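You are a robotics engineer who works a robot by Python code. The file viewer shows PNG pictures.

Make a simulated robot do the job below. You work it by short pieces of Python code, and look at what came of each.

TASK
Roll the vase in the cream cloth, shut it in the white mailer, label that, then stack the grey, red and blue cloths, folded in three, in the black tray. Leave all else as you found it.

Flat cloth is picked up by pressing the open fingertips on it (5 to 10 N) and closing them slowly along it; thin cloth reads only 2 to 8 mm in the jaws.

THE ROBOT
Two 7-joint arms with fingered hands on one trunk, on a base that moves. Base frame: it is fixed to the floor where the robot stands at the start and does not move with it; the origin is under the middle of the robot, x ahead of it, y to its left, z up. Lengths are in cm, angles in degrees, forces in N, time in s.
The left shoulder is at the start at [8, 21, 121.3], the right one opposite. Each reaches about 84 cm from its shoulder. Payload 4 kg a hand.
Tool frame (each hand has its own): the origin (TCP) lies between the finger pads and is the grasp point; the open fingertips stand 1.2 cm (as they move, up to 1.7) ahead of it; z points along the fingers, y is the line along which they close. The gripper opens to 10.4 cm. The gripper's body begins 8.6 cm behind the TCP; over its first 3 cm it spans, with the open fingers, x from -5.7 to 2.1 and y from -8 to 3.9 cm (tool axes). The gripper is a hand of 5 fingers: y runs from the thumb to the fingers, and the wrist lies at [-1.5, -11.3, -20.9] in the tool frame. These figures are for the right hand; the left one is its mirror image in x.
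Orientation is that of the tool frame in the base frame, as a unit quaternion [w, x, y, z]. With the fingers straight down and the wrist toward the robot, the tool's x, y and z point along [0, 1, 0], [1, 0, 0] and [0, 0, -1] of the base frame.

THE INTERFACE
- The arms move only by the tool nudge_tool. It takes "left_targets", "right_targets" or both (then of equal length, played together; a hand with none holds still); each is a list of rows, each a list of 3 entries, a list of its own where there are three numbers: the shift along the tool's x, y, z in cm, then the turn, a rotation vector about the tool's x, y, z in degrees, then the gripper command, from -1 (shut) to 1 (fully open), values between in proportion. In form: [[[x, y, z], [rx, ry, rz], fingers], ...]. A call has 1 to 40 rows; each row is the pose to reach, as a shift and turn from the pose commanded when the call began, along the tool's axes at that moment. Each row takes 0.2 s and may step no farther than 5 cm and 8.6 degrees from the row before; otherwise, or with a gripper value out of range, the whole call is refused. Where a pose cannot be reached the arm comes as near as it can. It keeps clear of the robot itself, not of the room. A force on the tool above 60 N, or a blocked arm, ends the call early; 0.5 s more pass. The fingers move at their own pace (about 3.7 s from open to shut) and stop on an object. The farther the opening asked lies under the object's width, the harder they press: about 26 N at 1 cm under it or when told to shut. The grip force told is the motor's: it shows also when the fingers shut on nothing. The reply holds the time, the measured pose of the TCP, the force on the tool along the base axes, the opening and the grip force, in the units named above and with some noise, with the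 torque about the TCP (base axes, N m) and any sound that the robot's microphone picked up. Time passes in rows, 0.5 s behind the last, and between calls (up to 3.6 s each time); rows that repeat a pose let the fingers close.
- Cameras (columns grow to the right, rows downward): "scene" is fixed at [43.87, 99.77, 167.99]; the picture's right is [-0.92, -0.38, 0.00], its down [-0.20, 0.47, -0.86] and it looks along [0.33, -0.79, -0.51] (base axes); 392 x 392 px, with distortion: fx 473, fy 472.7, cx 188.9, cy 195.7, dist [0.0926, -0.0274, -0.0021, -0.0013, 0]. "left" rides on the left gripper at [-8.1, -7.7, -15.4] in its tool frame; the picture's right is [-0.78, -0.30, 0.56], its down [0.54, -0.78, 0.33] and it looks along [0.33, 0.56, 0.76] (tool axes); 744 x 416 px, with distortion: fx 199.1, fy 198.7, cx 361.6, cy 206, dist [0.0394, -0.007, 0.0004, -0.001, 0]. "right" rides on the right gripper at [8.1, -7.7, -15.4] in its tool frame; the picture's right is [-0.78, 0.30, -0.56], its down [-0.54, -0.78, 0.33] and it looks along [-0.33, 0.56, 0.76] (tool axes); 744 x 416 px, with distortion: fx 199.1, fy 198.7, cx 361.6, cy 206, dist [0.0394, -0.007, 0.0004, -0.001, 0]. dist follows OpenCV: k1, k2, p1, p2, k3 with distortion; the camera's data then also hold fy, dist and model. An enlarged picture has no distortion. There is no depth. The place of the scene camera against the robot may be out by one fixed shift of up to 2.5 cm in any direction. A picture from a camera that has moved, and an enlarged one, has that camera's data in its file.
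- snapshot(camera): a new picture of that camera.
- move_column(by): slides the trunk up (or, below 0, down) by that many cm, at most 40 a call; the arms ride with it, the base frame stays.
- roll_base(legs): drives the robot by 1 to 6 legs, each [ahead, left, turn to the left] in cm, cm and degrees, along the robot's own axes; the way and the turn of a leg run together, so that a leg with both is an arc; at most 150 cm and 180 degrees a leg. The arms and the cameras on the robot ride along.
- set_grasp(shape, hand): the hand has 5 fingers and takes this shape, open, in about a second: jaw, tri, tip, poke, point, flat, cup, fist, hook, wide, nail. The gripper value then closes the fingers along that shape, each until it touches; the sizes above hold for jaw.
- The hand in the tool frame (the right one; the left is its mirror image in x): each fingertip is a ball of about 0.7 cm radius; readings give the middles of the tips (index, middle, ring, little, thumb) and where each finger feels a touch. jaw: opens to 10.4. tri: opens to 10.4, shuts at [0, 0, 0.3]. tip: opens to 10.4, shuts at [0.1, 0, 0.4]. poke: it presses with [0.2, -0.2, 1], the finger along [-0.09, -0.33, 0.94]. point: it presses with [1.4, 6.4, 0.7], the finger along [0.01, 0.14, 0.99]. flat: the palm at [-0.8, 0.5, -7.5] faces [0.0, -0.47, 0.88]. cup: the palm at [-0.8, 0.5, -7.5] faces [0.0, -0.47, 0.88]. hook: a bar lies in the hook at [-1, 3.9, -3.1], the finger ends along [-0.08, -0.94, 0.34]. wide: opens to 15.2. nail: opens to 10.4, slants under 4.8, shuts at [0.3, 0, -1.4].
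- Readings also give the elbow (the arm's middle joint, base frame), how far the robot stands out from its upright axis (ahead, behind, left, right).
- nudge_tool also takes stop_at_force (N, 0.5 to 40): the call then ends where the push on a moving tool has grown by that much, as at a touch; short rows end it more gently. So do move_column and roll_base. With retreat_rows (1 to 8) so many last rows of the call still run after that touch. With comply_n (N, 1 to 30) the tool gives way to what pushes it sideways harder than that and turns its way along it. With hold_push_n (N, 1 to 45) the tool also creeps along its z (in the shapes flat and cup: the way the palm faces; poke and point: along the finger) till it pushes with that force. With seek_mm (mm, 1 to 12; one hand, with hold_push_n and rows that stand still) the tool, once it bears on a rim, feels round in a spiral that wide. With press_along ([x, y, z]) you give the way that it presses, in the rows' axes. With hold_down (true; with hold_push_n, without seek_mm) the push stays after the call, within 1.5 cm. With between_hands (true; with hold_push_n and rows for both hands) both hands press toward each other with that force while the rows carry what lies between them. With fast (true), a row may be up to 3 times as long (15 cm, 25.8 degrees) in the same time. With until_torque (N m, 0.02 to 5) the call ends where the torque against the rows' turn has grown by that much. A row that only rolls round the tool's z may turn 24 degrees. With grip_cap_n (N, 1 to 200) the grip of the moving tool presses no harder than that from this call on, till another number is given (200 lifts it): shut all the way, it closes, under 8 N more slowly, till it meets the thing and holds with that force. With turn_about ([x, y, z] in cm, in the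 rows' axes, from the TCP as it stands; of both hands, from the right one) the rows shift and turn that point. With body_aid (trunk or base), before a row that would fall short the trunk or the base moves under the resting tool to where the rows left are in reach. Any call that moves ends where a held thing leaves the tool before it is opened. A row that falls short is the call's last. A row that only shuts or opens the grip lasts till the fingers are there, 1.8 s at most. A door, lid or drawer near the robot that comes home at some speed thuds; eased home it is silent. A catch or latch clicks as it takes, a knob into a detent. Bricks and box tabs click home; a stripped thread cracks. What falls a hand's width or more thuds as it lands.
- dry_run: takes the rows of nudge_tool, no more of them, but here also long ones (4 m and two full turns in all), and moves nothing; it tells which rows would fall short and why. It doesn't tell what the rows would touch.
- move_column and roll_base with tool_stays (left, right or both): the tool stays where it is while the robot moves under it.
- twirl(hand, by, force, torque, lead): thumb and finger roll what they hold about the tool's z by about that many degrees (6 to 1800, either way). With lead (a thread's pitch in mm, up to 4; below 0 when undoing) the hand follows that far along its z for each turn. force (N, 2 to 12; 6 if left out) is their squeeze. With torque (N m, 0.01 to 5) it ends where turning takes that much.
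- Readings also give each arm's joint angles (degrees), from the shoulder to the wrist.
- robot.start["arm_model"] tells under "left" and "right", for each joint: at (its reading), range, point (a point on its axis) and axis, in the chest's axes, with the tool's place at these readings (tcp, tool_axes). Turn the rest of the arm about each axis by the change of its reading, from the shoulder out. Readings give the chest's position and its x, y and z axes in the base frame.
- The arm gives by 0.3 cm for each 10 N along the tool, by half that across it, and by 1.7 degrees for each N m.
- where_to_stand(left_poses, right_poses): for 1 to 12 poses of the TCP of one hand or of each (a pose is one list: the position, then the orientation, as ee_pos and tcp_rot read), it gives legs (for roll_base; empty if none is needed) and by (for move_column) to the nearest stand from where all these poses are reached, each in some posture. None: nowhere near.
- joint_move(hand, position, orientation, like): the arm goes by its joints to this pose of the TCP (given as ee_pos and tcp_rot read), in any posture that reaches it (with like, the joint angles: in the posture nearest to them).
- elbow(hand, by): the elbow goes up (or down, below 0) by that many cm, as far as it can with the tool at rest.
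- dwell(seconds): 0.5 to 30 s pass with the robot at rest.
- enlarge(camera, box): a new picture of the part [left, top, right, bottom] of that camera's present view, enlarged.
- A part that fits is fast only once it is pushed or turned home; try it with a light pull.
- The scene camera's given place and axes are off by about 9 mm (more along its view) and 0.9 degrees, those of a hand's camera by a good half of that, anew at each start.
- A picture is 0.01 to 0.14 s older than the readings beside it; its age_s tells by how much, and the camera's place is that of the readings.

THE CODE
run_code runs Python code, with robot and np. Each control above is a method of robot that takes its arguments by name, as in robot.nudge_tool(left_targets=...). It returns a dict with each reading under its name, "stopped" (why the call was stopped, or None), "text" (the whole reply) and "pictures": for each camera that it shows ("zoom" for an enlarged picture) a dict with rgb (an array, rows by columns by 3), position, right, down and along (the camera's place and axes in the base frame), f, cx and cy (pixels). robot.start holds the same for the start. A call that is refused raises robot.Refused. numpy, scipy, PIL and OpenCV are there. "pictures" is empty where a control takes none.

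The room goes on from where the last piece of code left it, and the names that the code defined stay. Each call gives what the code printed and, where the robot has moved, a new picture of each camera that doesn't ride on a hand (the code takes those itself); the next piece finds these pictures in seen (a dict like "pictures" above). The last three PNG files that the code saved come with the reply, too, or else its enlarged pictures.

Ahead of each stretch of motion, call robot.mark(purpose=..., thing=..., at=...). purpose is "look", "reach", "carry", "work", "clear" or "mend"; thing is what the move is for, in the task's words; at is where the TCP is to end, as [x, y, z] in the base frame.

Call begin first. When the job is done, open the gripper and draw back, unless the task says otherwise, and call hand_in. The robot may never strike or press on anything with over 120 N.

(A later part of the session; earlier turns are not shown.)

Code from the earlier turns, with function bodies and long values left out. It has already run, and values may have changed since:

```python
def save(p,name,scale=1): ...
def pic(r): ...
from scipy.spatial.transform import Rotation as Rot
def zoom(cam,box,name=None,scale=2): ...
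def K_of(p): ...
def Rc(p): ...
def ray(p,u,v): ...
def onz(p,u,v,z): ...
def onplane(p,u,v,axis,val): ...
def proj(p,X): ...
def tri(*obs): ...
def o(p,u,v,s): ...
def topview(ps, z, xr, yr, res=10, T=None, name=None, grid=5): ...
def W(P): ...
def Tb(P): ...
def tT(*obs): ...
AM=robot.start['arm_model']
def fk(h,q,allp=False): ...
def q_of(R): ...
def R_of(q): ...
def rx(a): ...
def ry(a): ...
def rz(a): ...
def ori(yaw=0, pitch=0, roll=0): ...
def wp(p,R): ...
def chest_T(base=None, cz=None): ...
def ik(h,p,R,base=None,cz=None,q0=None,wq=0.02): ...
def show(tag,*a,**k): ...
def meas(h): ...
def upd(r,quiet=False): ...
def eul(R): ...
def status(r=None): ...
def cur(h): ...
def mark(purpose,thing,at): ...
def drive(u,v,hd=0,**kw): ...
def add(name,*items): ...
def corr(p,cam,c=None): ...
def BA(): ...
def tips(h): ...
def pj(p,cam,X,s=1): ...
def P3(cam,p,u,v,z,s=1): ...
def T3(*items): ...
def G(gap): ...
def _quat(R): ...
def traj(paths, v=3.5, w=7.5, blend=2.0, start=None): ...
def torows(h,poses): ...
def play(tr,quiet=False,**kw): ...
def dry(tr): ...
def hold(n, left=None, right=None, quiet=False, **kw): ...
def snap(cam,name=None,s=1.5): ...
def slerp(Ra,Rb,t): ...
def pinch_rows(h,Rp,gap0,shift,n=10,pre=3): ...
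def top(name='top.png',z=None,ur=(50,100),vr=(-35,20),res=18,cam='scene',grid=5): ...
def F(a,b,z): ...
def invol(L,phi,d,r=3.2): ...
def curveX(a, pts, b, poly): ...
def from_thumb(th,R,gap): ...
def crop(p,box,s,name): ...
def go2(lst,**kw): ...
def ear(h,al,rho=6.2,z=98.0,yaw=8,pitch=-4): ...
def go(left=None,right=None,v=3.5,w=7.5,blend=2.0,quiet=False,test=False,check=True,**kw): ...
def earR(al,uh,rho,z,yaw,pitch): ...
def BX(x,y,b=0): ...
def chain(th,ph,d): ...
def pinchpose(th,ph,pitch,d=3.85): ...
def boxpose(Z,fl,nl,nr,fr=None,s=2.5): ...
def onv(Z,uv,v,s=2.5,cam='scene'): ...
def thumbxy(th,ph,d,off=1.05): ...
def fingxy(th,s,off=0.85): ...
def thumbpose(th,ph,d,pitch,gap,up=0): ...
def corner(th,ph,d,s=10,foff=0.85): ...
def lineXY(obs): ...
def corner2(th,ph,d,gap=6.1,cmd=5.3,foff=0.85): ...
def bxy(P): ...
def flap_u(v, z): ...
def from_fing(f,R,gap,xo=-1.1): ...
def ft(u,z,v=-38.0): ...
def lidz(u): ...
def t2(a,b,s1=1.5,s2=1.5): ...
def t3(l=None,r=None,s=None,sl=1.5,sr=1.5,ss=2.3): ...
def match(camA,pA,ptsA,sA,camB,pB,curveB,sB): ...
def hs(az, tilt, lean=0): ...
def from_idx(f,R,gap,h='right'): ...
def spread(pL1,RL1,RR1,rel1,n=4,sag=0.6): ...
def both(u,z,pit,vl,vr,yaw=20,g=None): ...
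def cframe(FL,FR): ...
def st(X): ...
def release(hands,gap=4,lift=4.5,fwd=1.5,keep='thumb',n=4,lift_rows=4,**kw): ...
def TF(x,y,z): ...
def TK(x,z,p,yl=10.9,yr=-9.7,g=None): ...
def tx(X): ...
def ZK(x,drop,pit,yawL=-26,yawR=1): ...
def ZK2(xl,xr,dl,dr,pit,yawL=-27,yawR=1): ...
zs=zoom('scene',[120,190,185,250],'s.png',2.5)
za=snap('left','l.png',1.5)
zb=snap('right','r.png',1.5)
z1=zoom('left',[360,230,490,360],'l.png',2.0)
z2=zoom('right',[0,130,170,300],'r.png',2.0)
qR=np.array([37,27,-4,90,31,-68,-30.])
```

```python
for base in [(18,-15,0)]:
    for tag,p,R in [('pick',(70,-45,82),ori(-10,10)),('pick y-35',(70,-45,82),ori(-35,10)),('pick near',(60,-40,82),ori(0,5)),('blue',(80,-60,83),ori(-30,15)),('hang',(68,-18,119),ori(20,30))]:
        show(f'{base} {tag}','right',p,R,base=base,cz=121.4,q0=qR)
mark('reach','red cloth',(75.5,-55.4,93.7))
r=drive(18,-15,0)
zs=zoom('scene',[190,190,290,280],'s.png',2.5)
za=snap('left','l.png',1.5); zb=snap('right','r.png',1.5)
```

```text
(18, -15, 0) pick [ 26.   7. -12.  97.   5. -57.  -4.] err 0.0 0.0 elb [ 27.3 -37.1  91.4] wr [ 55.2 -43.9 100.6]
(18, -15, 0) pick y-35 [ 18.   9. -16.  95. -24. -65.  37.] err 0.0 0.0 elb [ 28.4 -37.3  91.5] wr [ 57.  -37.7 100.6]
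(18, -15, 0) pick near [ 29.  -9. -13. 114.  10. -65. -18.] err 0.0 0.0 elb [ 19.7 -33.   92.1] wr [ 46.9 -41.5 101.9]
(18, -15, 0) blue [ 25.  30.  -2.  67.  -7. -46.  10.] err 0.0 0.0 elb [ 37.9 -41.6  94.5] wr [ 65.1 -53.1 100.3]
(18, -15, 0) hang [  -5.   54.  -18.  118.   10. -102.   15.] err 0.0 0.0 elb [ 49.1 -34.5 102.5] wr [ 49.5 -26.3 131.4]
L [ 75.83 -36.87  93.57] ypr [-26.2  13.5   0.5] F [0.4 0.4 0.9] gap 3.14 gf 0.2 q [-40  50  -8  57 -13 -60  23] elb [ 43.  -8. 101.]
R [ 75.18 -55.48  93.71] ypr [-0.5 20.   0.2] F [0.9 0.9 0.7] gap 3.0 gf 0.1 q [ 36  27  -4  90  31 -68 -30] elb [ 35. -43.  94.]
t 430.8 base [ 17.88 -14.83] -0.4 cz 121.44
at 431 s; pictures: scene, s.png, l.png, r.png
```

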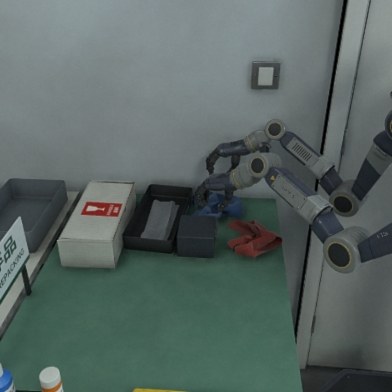

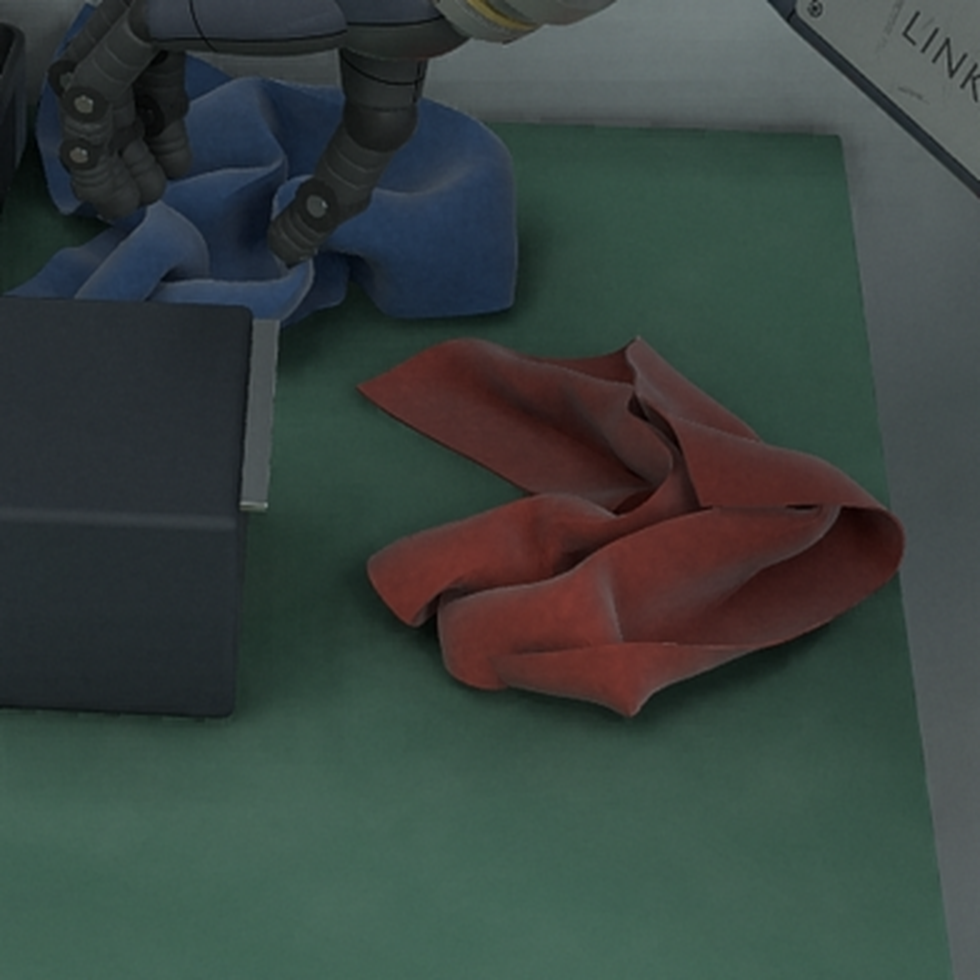

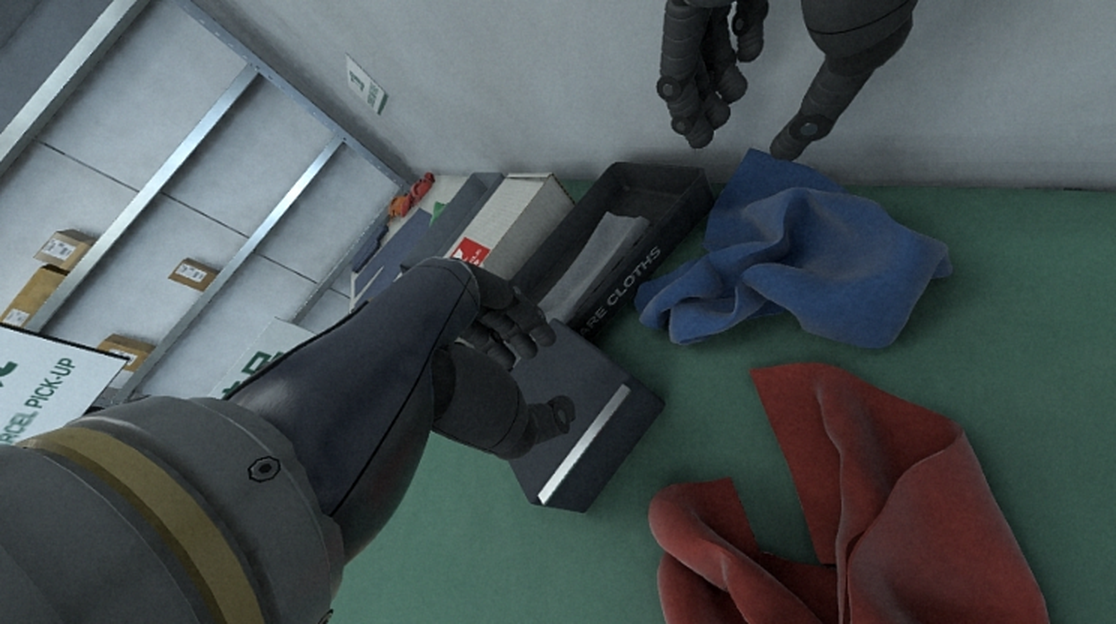

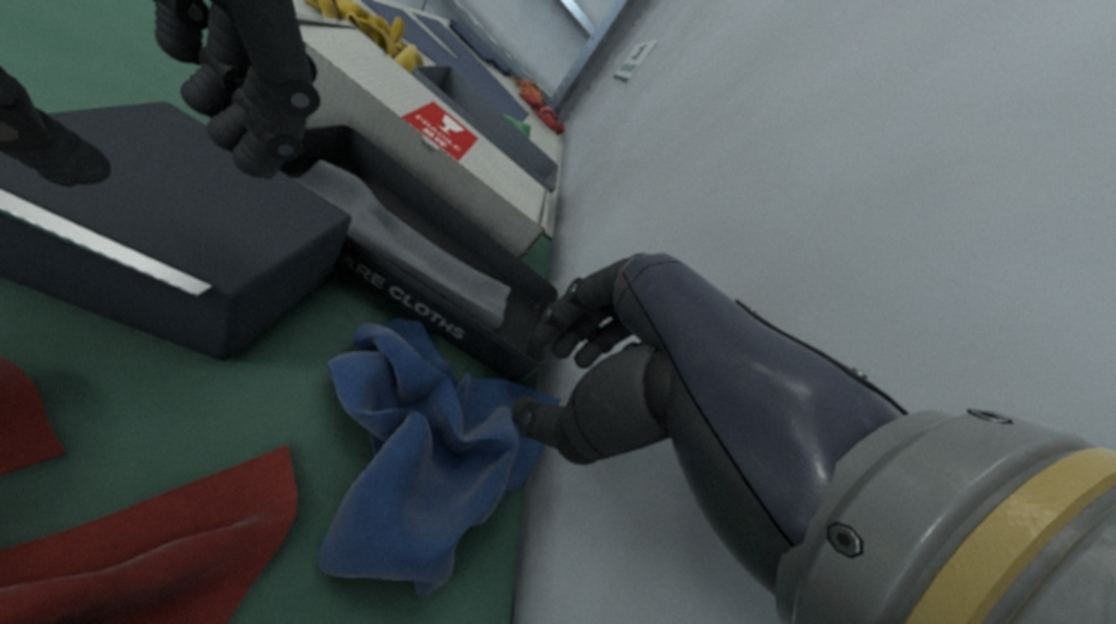

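```python
z3=zoom('scene',[224,218,286,262],'s.png',3)
z1=zoom('left',[420,230,720,416],'l.png',1.8)
z2=zoom('right',[0,230,260,416],'r.png',1.6)
X,e=t3(l=(752,369),r=(288,446),s=(358,387),ss=2.5); print('A',X,e)
X,e=t3(l=(752,369),s=(358,387),ss=2.5); print('A',X,e)
X,e=t3(l=(733,478),r=(64,454)); print('B',X,e)
print(P3('left',za,752,369,80.3,1.5),P3('right',zb,288,446,80.3,1.5),P3('scene',zs,358,387,80.3,2.5))
```

```text
A [ 71.62 -46.11  80.36] [0.33, 0.26, 0.12]
A [ 71.67 -46.52  79.97] [0.06, 0.06]
B [ 68.32 -38.99  81.63] [0.08, 0.08]
[ 71.61 -46.46  80.3 ] [ 71.7  -45.86  80.3 ] [ 71.61 -45.99  80.3 ]
at 431 s; pictures: s.png, l.png, r.png
```

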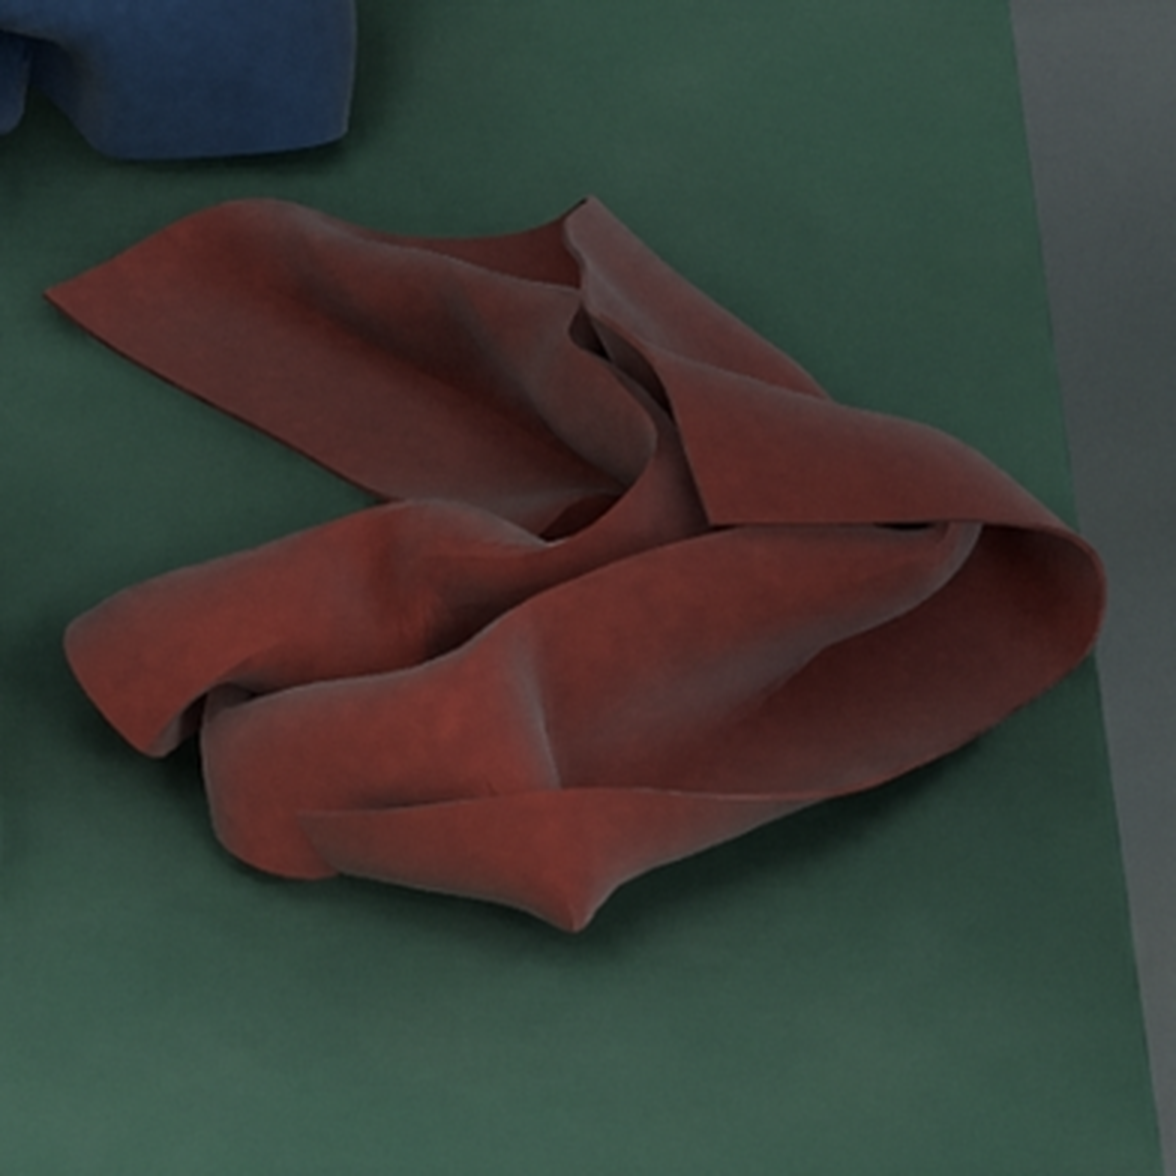

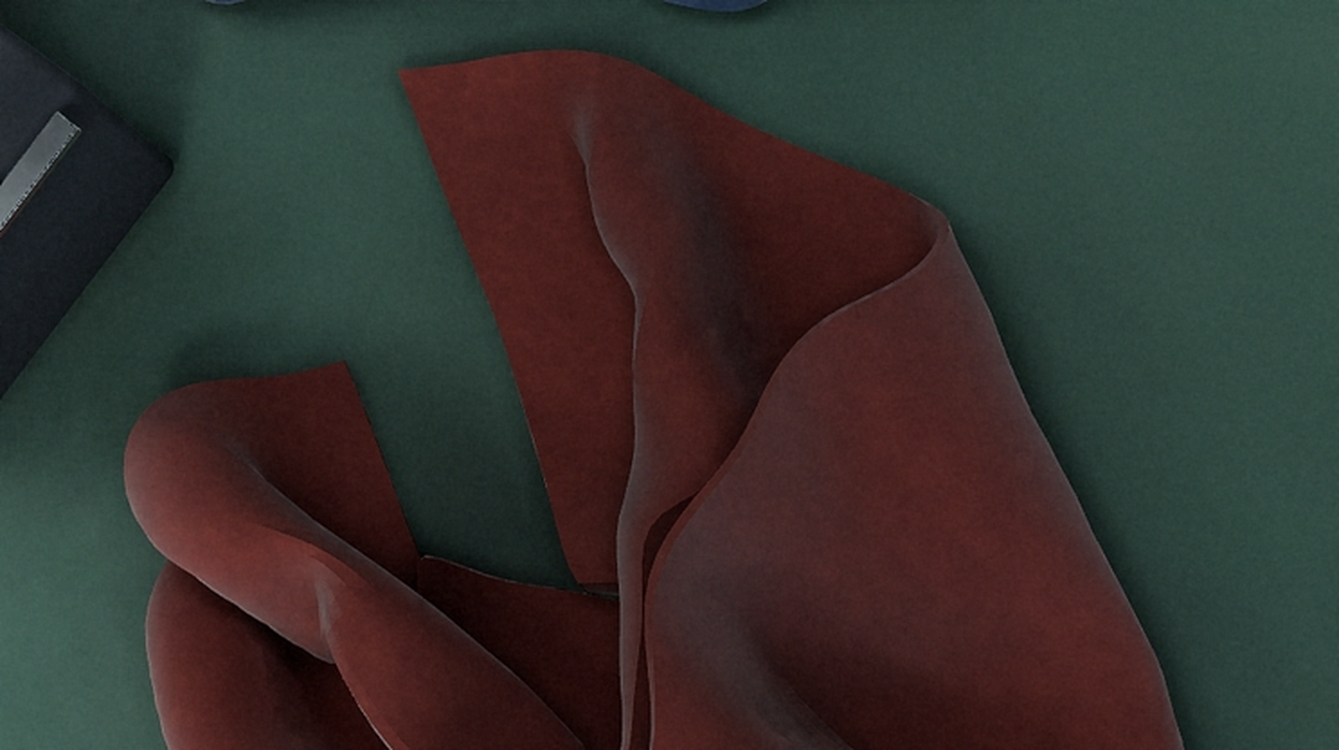

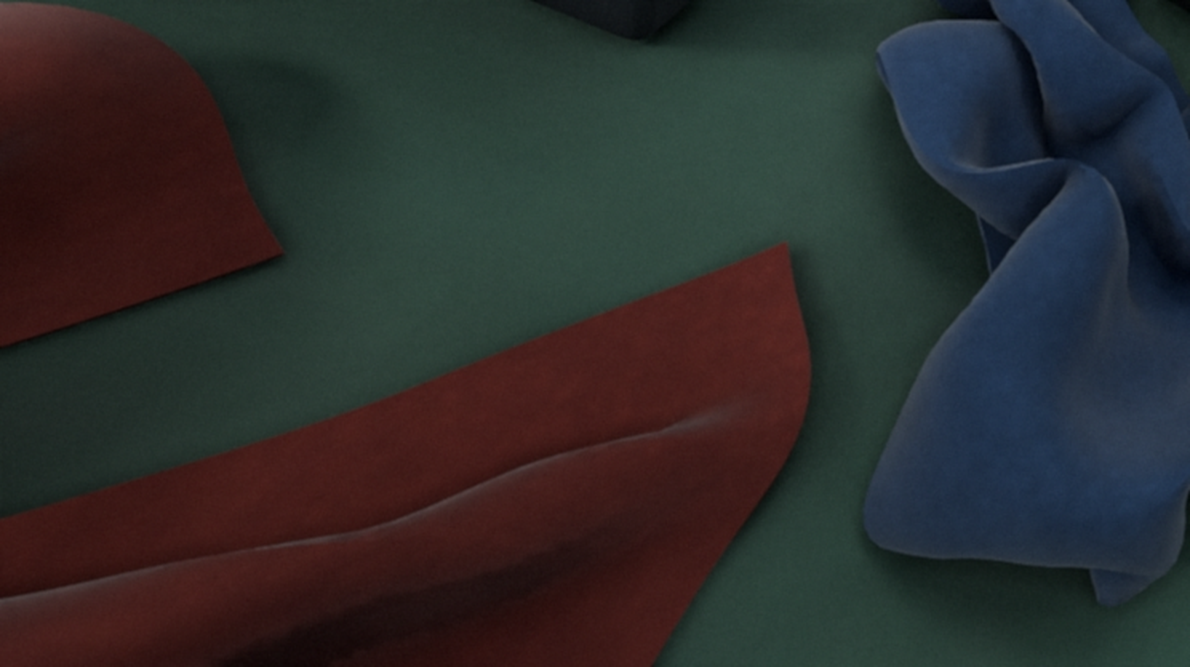

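```python
for nm,p,z in [('D',(300,815),82.3),('hem',(560,790),82.8),('hem2',(800,797),81.5),('crease',(575,930),80.6),('crease2',(330,872),80.6),('valley',(640,740),80.6),('C',(712,523),83.5)]:
    print(nm,P3('scene',z3,*p,z,3).round(1))
def hsL(az,tilt,lean=0):
    a,t=np.radians(az),np.radians(tilt); d=np.array([np.cos(a),np.sin(a),0]); y=np.array([-np.sin(a),np.cos(a),0])
    z=d*np.cos(t)+[0,0,-np.sin(t)]; x=np.cross(y,z); R=np.c_[x,y,z]
    return R@Rot.from_rotvec([0,0,-np.radians(lean)]).as_matrix()
qL=np.array([-40,50,-8,57,-13,-60,23.])
for yaw in (60,75,90):
    show(f'R yaw{yaw}','right',(65,-31,82),ori(yaw,0),q0=qR)
show('L standby','left',(77,-2,100),hsL(-115,30),q0=qL)
show('L mid','left',(76,-8,99),slerp(cur('left')[1],hsL(-115,30),0.6),q0=qL)
print(cur('left')[1].round(2)); print(hsL(-115,30).round(2))
```

```text
D [ 67.3 -29.   82.3]
hem [ 63.4 -29.3  82.8]
hem2 [ 59.5 -31.2  81.5]
crease [ 63.  -28.7  80.6]
crease2 [ 66.8 -29.8  80.6]
valley [ 61.9 -33.7  80.6]
C [ 60.9 -35.6  83.5]
R yaw60 [ 26.  19. -21.  89.  39. -89. -59.] err 0.0 0.0 elb [ 32.5 -39.9  92.4] wr [ 60.6 -41.6 102.9]
R yaw75 [ 26.  24. -22.  82.  45. -95. -72.] err 0.0 0.0 elb [ 35.1 -41.2  93.3] wr [ 63.5 -42.3 102.9]
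R yaw90 [  24.   30.  -23.   75.   49. -101.  -83.] err 0.0 0.0 elb [ 37.6 -42.1  94.5] wr [ 66.5 -42.3 102.9]
L standby [   2.   53.   32.   52.   42. -104.  -14.] err 0.0 0.0 elb [ 49.1   5.8 102.2] wr [ 74.7  19.9 109.2]
L mid [ -8.  43.  20.  77.  36. -94. -12.] err 0.0 0.0 elb [44.9  2.8 98.3] wr [ 69.7   9.5 113.9]
[[ 0.44  0.87  0.21]
 [ 0.9  -0.43 -0.09]
 [ 0.01  0.23 -0.97]]
[[ 0.21  0.91 -0.37]
 [ 0.45 -0.42 -0.78]
 [-0.87  0.   -0.5 ]]
at 431 s; pictures: none, as the robot has not moved
```

```python
mark('reach','red cloth',(65,-30.5,88))
RLm=slerp(cur('left')[1],hsL(-115,30),0.6)
r=go(left=[((77,-5,99),RLm,G(5))],right=[((65,-30.8,88),ori(82,0),G(3.0))],v=4,w=8)
z3=zoom('scene',[224,218,286,262],'s.png',3)
zb=snap('right','r.png',1.5); za=snap('left','l.png',1.5)
```

```text
> left joints allow a turn about the tool's z of: [70.0, -140.0]
  > right joints allow a turn about the tool's z of: [150.0, -130.0]
L [77.02 -4.99 98.93] ypr [-27.9   7.  -35.6] F [-1.3 -1.5  0.9] gap 4.96 gf 0.2 q [ -1  44  16  74  39 -94 -14] elb [45.  5. 99.]
R [ 65.01 -30.76  87.97] ypr [82.  -0.1  0.1] F [ 0.3 -0.2 -0.3] gap 2.91 gf 0.0 q [  25   31  -23   86   51 -105  -69] elb [ 38. -43.  95.]
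t 434.5 base [ 17.88 -14.83] -0.4 cz 121.44
at 435 s; pictures: scene, s.png, r.png, l.png
```

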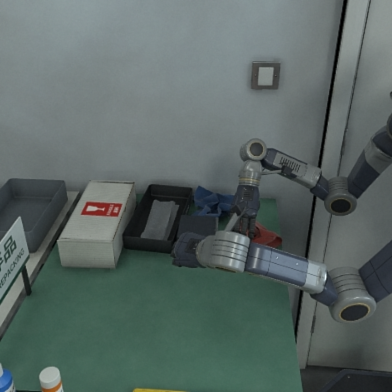

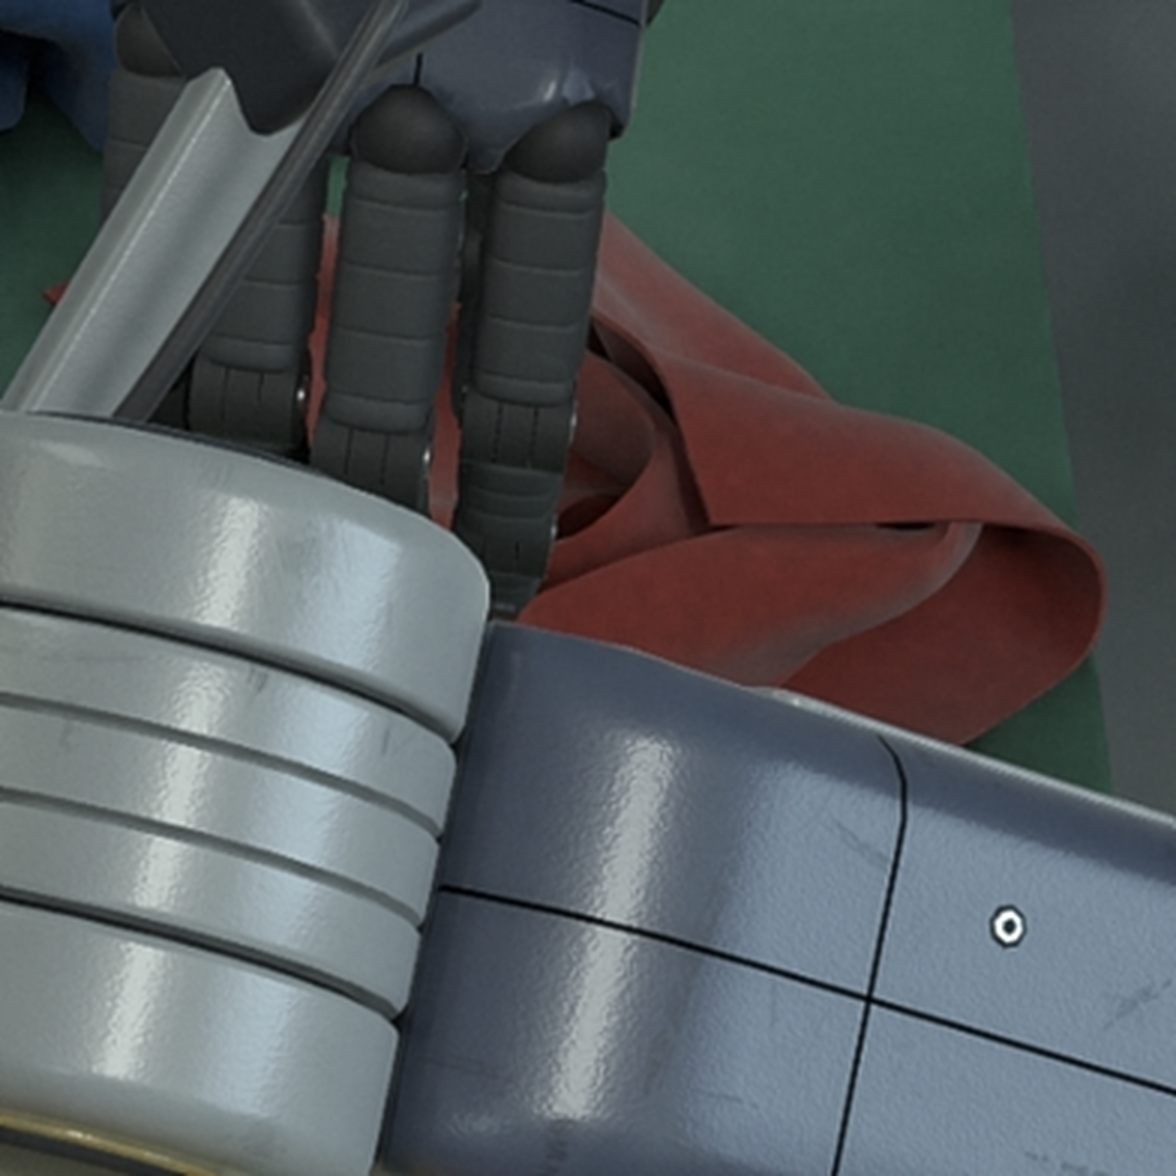

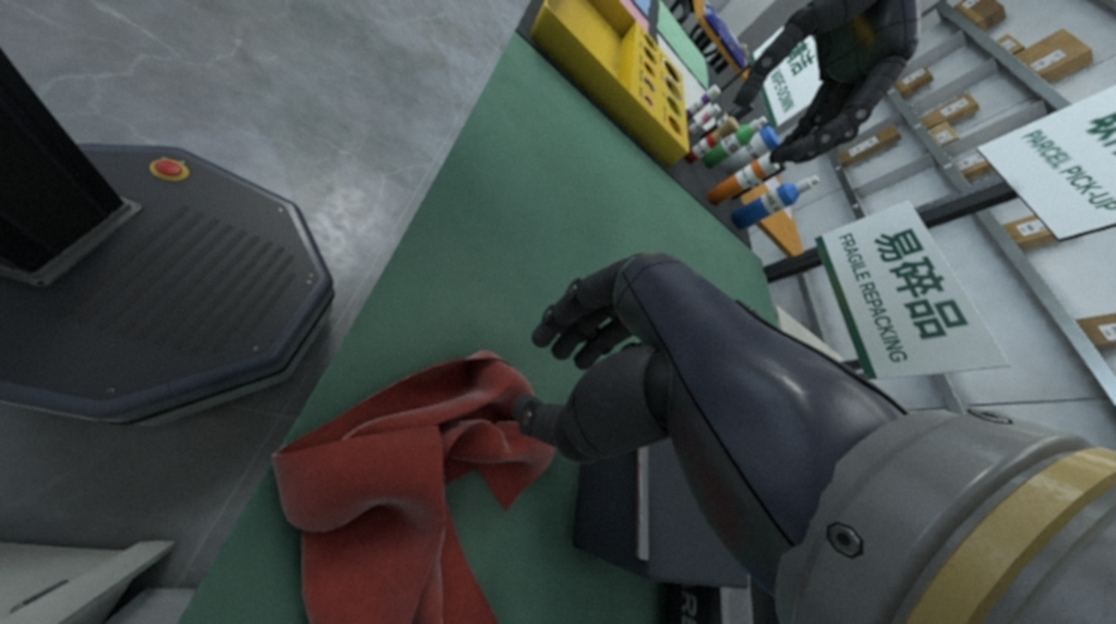

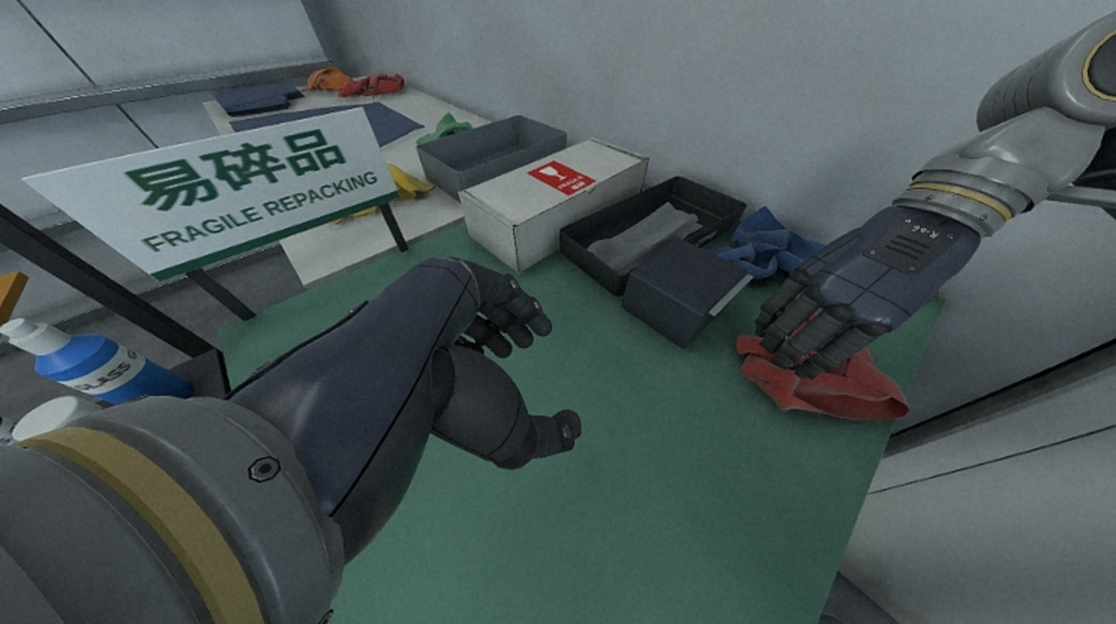

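```python
z2=zoom('right',[250,220,390,300],'r.png',1.8)
z1=zoom('left',[480,215,612,290],'l.png',1.8)
z3=zoom('scene',[224,218,286,262])  # same view data as before
```

```text
at 435 s; pictures: r.png, l.png
```

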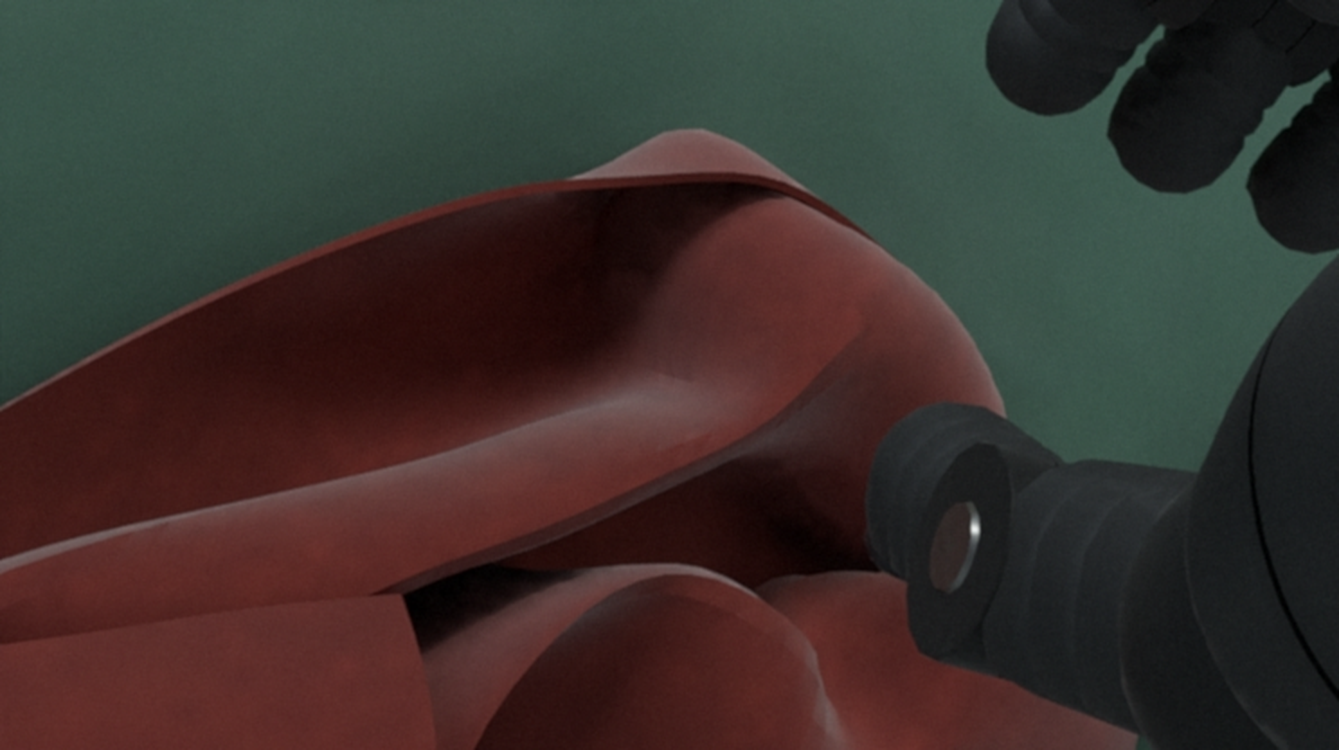

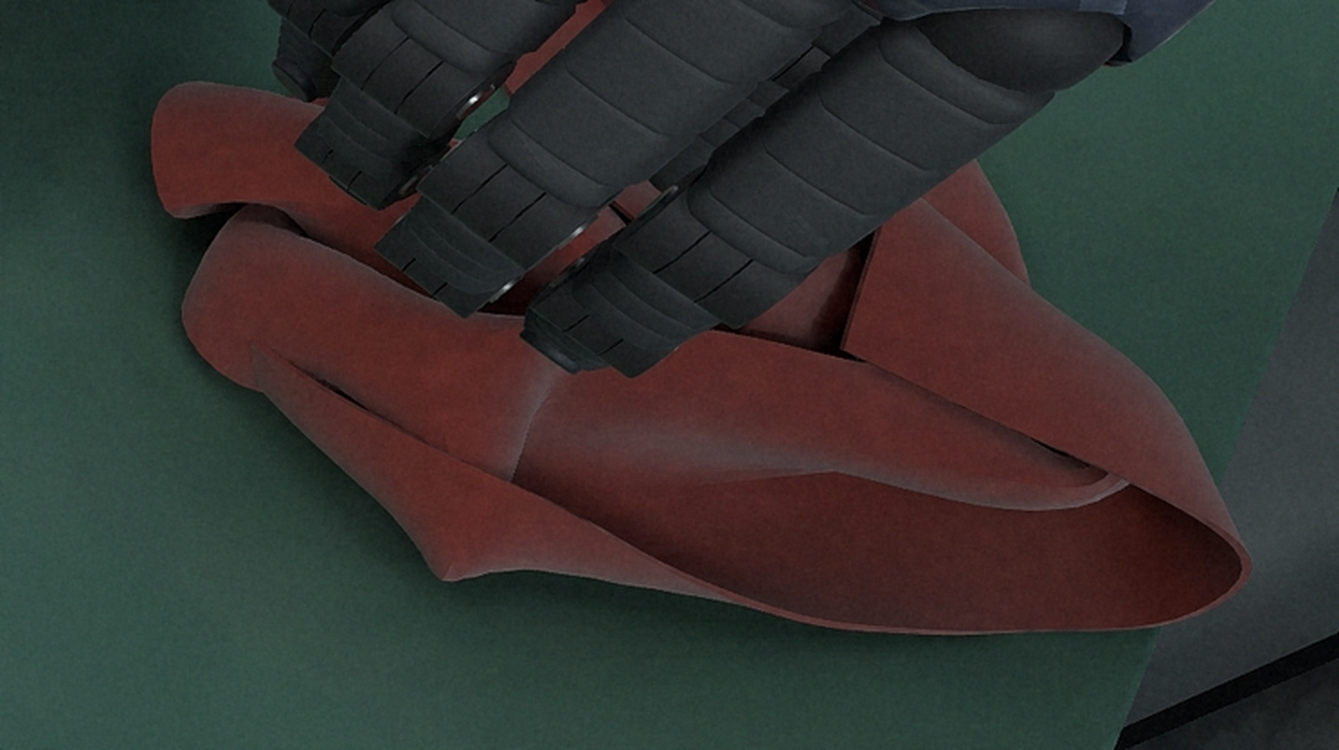

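```python
hemR=[(0,412),(130,335),(260,275),(420,213),(570,183),(680,177),(760,180),(820,205),(880,245),(930,290)]
print('left/right'); _=match('left',z1,[(252,343),(330,388),(420,435),(512,483),(600,530),(700,582),(820,622)],1.8,'right',z2,hemR,1.8)
print('scene/right'); _=match('scene',z3,[(300,815),(400,805),(480,797),(560,790),(660,793),(760,797),(850,790)],3,'right',z2,hemR,1.8)
X,e=T3(('left',z1,447,580,1.8),('right',z2,690,130,1.8),('scene',z3,575,931,3)); print('crease',X.round(2),e)
X,e=T3(('left',z1,843,348,1.8),('right',z2,404,596,1.8),('scene',z3,712,523,3)); print('C',X.round(2),e)
ridge=[(0,560),(200,515),(400,465),(560,415),(640,385),(700,380)]
print('ridge'); _=match('left',z1,[(545,400),(525,440),(700,480),(830,470)],1.8,'right',z2,[(640,385),(630,340),(680,260),(760,200)]+ridge,1.8)
print(P3('right',z2,450,300,80.4,1.8),P3('right',z2,600,280,80.4,1.8),P3('right',z2,600,280,81.5,1.8))
print(tips('right'))
```

```text
left/right
(252, 343) []
(330, 388) [([66.1, -29.6, 82.4], 0.0)]
(420, 435) [([64.8, -29.4, 82.9], 0.01)]
(512, 483) [([63.4, -29.5, 83.0], 0.0)]
(600, 530) [([62.1, -30.0, 82.7], 0.03)]
(700, 582) [([60.5, -30.8, 82.1], 0.0)]
(820, 622) [([58.7, -32.3, 81.2], 0.0)]
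scene/right
(300, 815) [([67.1, -29.5, 81.8], 0.49)]
(400, 805) [([65.8, -29.4, 82.3], 0.02)]
(480, 797) [([64.6, -29.3, 82.6], 0.01)]
(560, 790) [([63.4, -29.4, 82.7], 0.0)]
(660, 793) [([61.8, -30.0, 82.3], 0.01)]
(760, 797) [([60.2, -31.0, 81.6], 0.0)]
(850, 790) [([58.7, -32.3, 80.9], 0.01)]
crease [ 63.15 -28.42  81.05] [0.16, 0.18, 0.22]
C [ 60.97 -34.87  84.18] [0.14, 0.02, 0.13]
ridge
(545, 400) [([63.4, -32.0, 82.4], 0.39), ([63.6, -31.8, 82.7], 0.01)]
(525, 440) [([63.4, -31.7, 81.8], 0.0), ([63.6, -29.9, 83.6], 0.2), ([63.3, -31.9, 81.6], 0.0)]
(700, 480) [([61.4, -31.8, 83.1], 0.03), ([61.0, -33.5, 81.4], 0.03)]
(830, 470) [([60.2, -33.0, 83.6], 0.03), ([59.9, -34.1, 82.6], 0.03)]
[ 61.34 -31.26  80.4 ] [ 63.01 -30.43  80.4 ] [ 62.67 -30.74  81.5 ]
[[ 64.73 -28.43  87.58]
 [ 66.37 -28.78  87.54]
 [ 68.02 -29.    87.84]
 [ 69.47 -28.97  89.16]
 [ 64.56 -32.99  87.72]]
at 435 s; pictures: none, as the robot has not moved
```

```python
def from_th(f,R,gap,h='right'): return np.array(f,float)-R@np.array([0.13 if h=='right' else -0.13,-(gap/2+0.8),0.26])
Rp=ori(84,0)
mark('reach','red cloth',(63.8,-28.5,82.2))
r=go(right=[(from_th((62.3,-31.5,84.3),Rp,2.9),Rp,G(2.9)),(from_th((62.5,-30.7,81.95),Rp,2.7),Rp,G(2.7))],v=[2.5,1.2],blend=1.5)
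print(tips('right').round(1))
z2=zoom('right',[270,215,420,300],'r.png',1.6)
z1=zoom('left',[480,215,612,290],'l.png',1.6)
```

```text
> right joints allow a turn about the tool's z of: [160.0, -140.0]
L [77.02 -4.99 98.92] ypr [-27.9   7.2 -35.6] F [-1.4 -1.2  0.9] gap 4.96 gf 0.0 q [ -1  44  16  74  39 -94 -14] elb [45.  5. 99.]
R [ 62.94 -28.59  82.17] ypr [83.9 -0.1  0.4] F [ 1.1 -0.   0.9] gap 2.63 gf 0.0 q [ 25  23 -25  85  47 -98 -75] elb [ 35. -41.  93.]
t 436.0 base [ 17.88 -14.83] -0.4 cz 121.44
[[ 62.5 -26.5  81.7]
 [ 64.3 -26.6  81.8]
 [ 65.9 -26.7  82. ]
 [ 67.3 -26.7  83.3]
 [ 62.7 -30.7  81.8]]
at 436 s; pictures: scene, r.png, l.png
```

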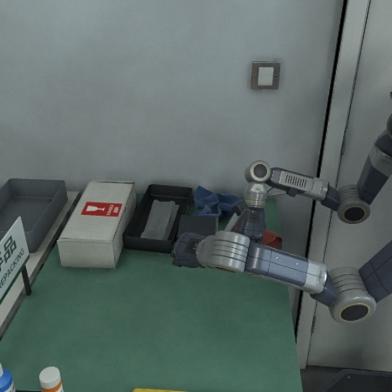

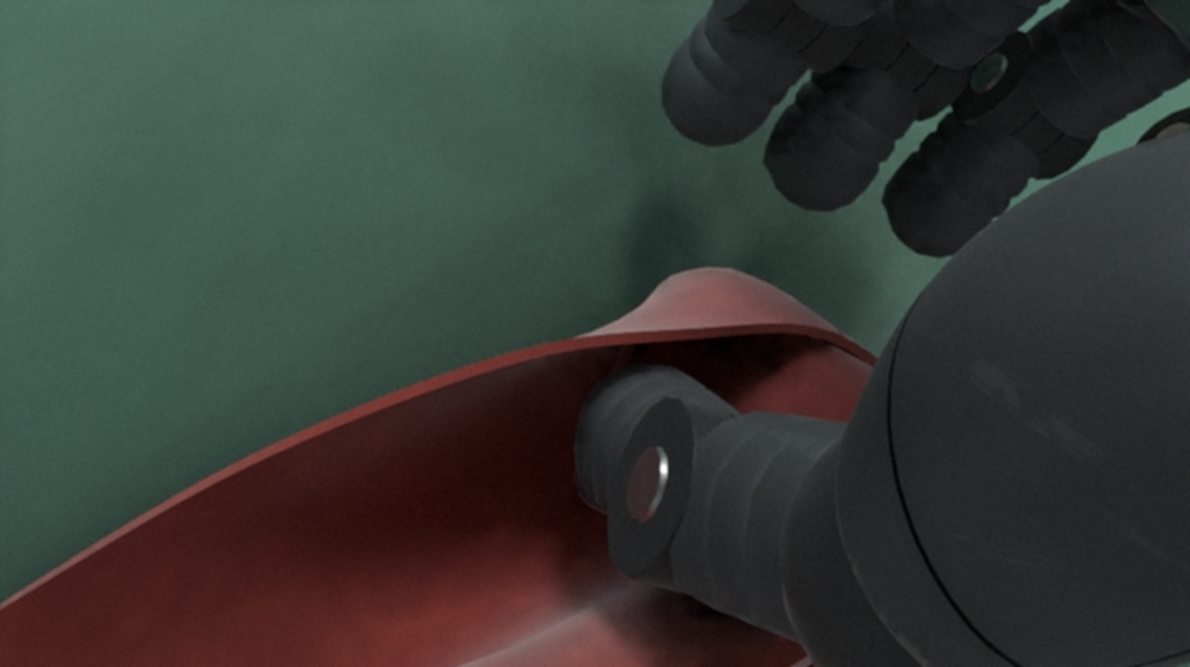

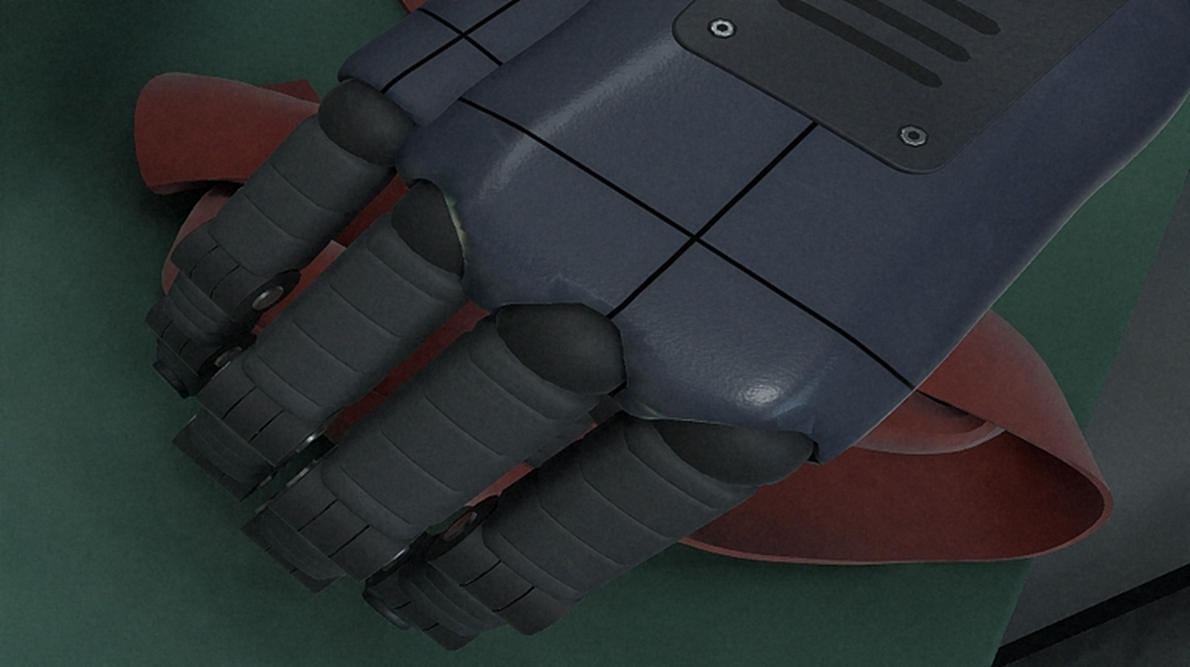

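```python
mark('reach','red cloth',(64.1,-28.5,82.1))
ks=[((62.6,-30.2,81.9),2.4),((62.8,-29.7,81.9),2.0),((63.1,-29.4,81.85),1.6),((63.5,-29.3,81.8),1.2),((63.9,-29.3,81.8),0.8),((64.0,-29.3,81.8),0.3),((64.0,-29.3,81.8),0),((64.0,-29.3,81.8),0),((64.0,-29.3,81.8),0)]
r=play({'right':[(from_th(f,Rp,g),Rp,G(g) if g>0 else -1) for f,g in ks]})
print(tips('right').round(1))
z2=zoom('right',[270,205,420,290],'r.png',1.6)
z1=zoom('left',[480,215,612,290],'l.png',1.6)
```

```text
> right joints allow a turn about the tool's z of: [160.0, -130.0]
L [77.01 -4.99 98.92] ypr [-27.9   7.2 -35.6] F [-1.4 -1.4  0.9] gap 4.96 gf 0.1 q [ -1  44  16  74  39 -94 -14] elb [45.  5. 99.]
R [ 64.25 -28.49  82.05] ypr [83.9 -0.1  0.4] F [1.5 0.5 0.8] gap 0.0 gf 21.9 q [ 24  26 -25  81  48 -97 -75] elb [ 36. -41.  94.]
t 438.3 base [ 17.88 -14.83] -0.4 cz 121.44
[[ 63.6 -28.   81.6]
 [ 65.3 -28.4  81.6]
 [ 66.9 -28.9  82. ]
 [ 68.5 -28.8  83.3]
 [ 64.2 -29.3  81.6]]
at 439 s; pictures: scene, r.png, l.png
```

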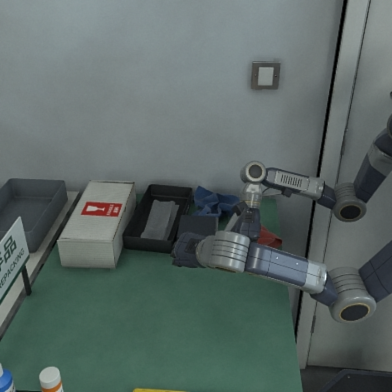

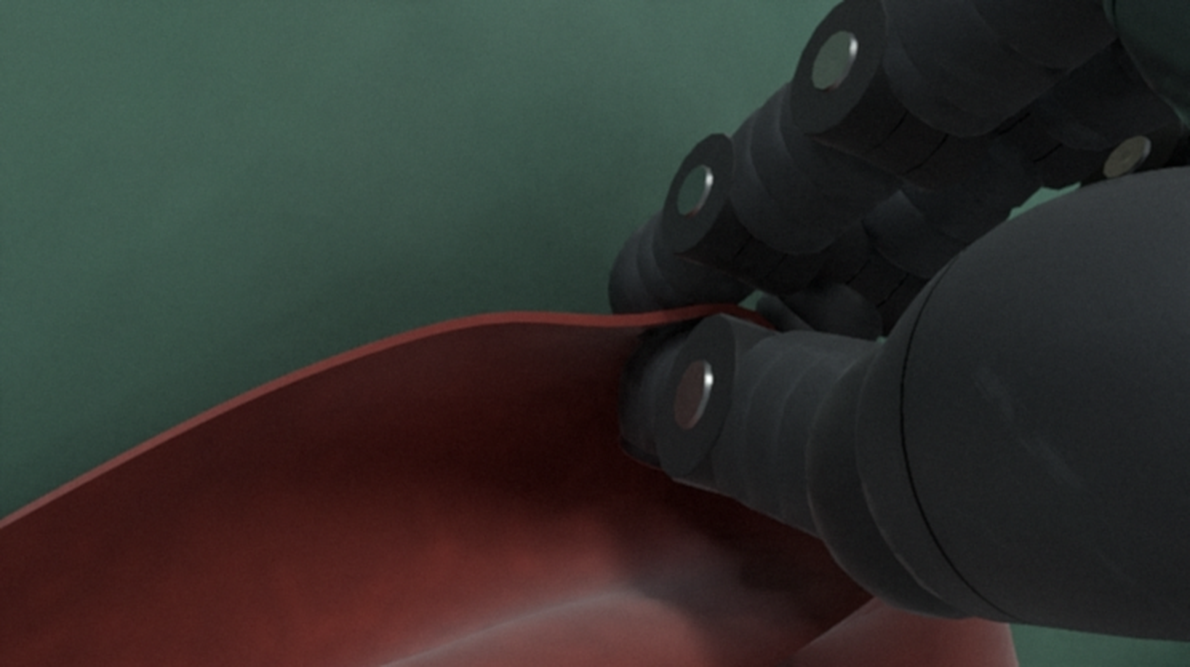

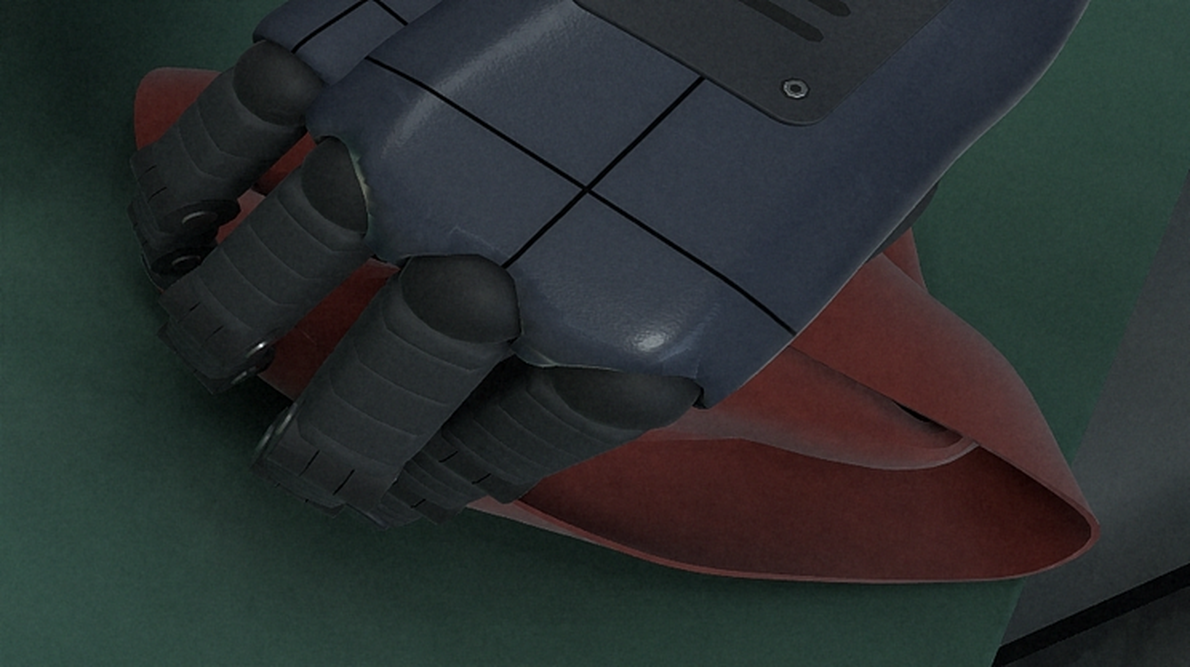

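```python
show('hang','right',(76,-15,118),ori(20,35),q0=qR)
show('L','left',(78,3,101),hsL(-112,30),q0=qL)
mark('carry','red cloth',(76,-15,118))
RL1=hsL(-112,30)
r=go(right=[((64.5,-28.5,97),ori(65,8),-1),((67,-24,112),ori(40,25),-1),((76,-15,118),ori(20,35),-1)],
     left=[((77.3,-2.5,99.6),slerp(RLm,RL1,.35),None),((77.6,0.5,100.3),slerp(RLm,RL1,.7),None),((78,3,101),RL1,G(5))],v=[3,3.5,3],w=7.5)
r=robot.dwell(seconds=1.0); upd(r,quiet=True)
zs=zoom('scene',[130,140,290,300],'s.png',2.5)
zb=snap('right','r.png',1.5); za=snap('left','l.png',1.5)
```

```text
hang [ -7.  52. -18. 104.   6. -82.  12.] err 0.0 0.0 elb [ 48.2 -33.6 101.5] wr [ 56.5 -23.7 128.6]
L [   8.   57.   33.   48.   40. -105.  -16.] err 0.0 0.0 elb [ 50.2   8.4 103.7] wr [ 74.6  24.7 110.2]
  > left joints allow a turn about the tool's z of: [40.0, -110.0]
  > right joints allow a turn about the tool's z of: [150.0, -200.0]
L [ 78.     2.96 100.93] ypr [-22.4   0.2 -59.9] F [-0.6 -0.3  0. ] gap 4.96 gf 0.0 q [  11   55   24   49   48 -104  -13] elb [ 49.  10. 103.]
R [ 76.04 -14.95 117.96] ypr [19.9 34.9 -0.3] F [ 0.4 -0.2  0.3] gap 0.0 gf 26.0 q [ -4  53 -23 105   8 -82  16] elb [ 49. -35. 102.]
t 443.2 base [ 17.88 -14.83] -0.4 cz 121.5
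at 446 s; pictures: scene, s.png, r.png, l.png
```

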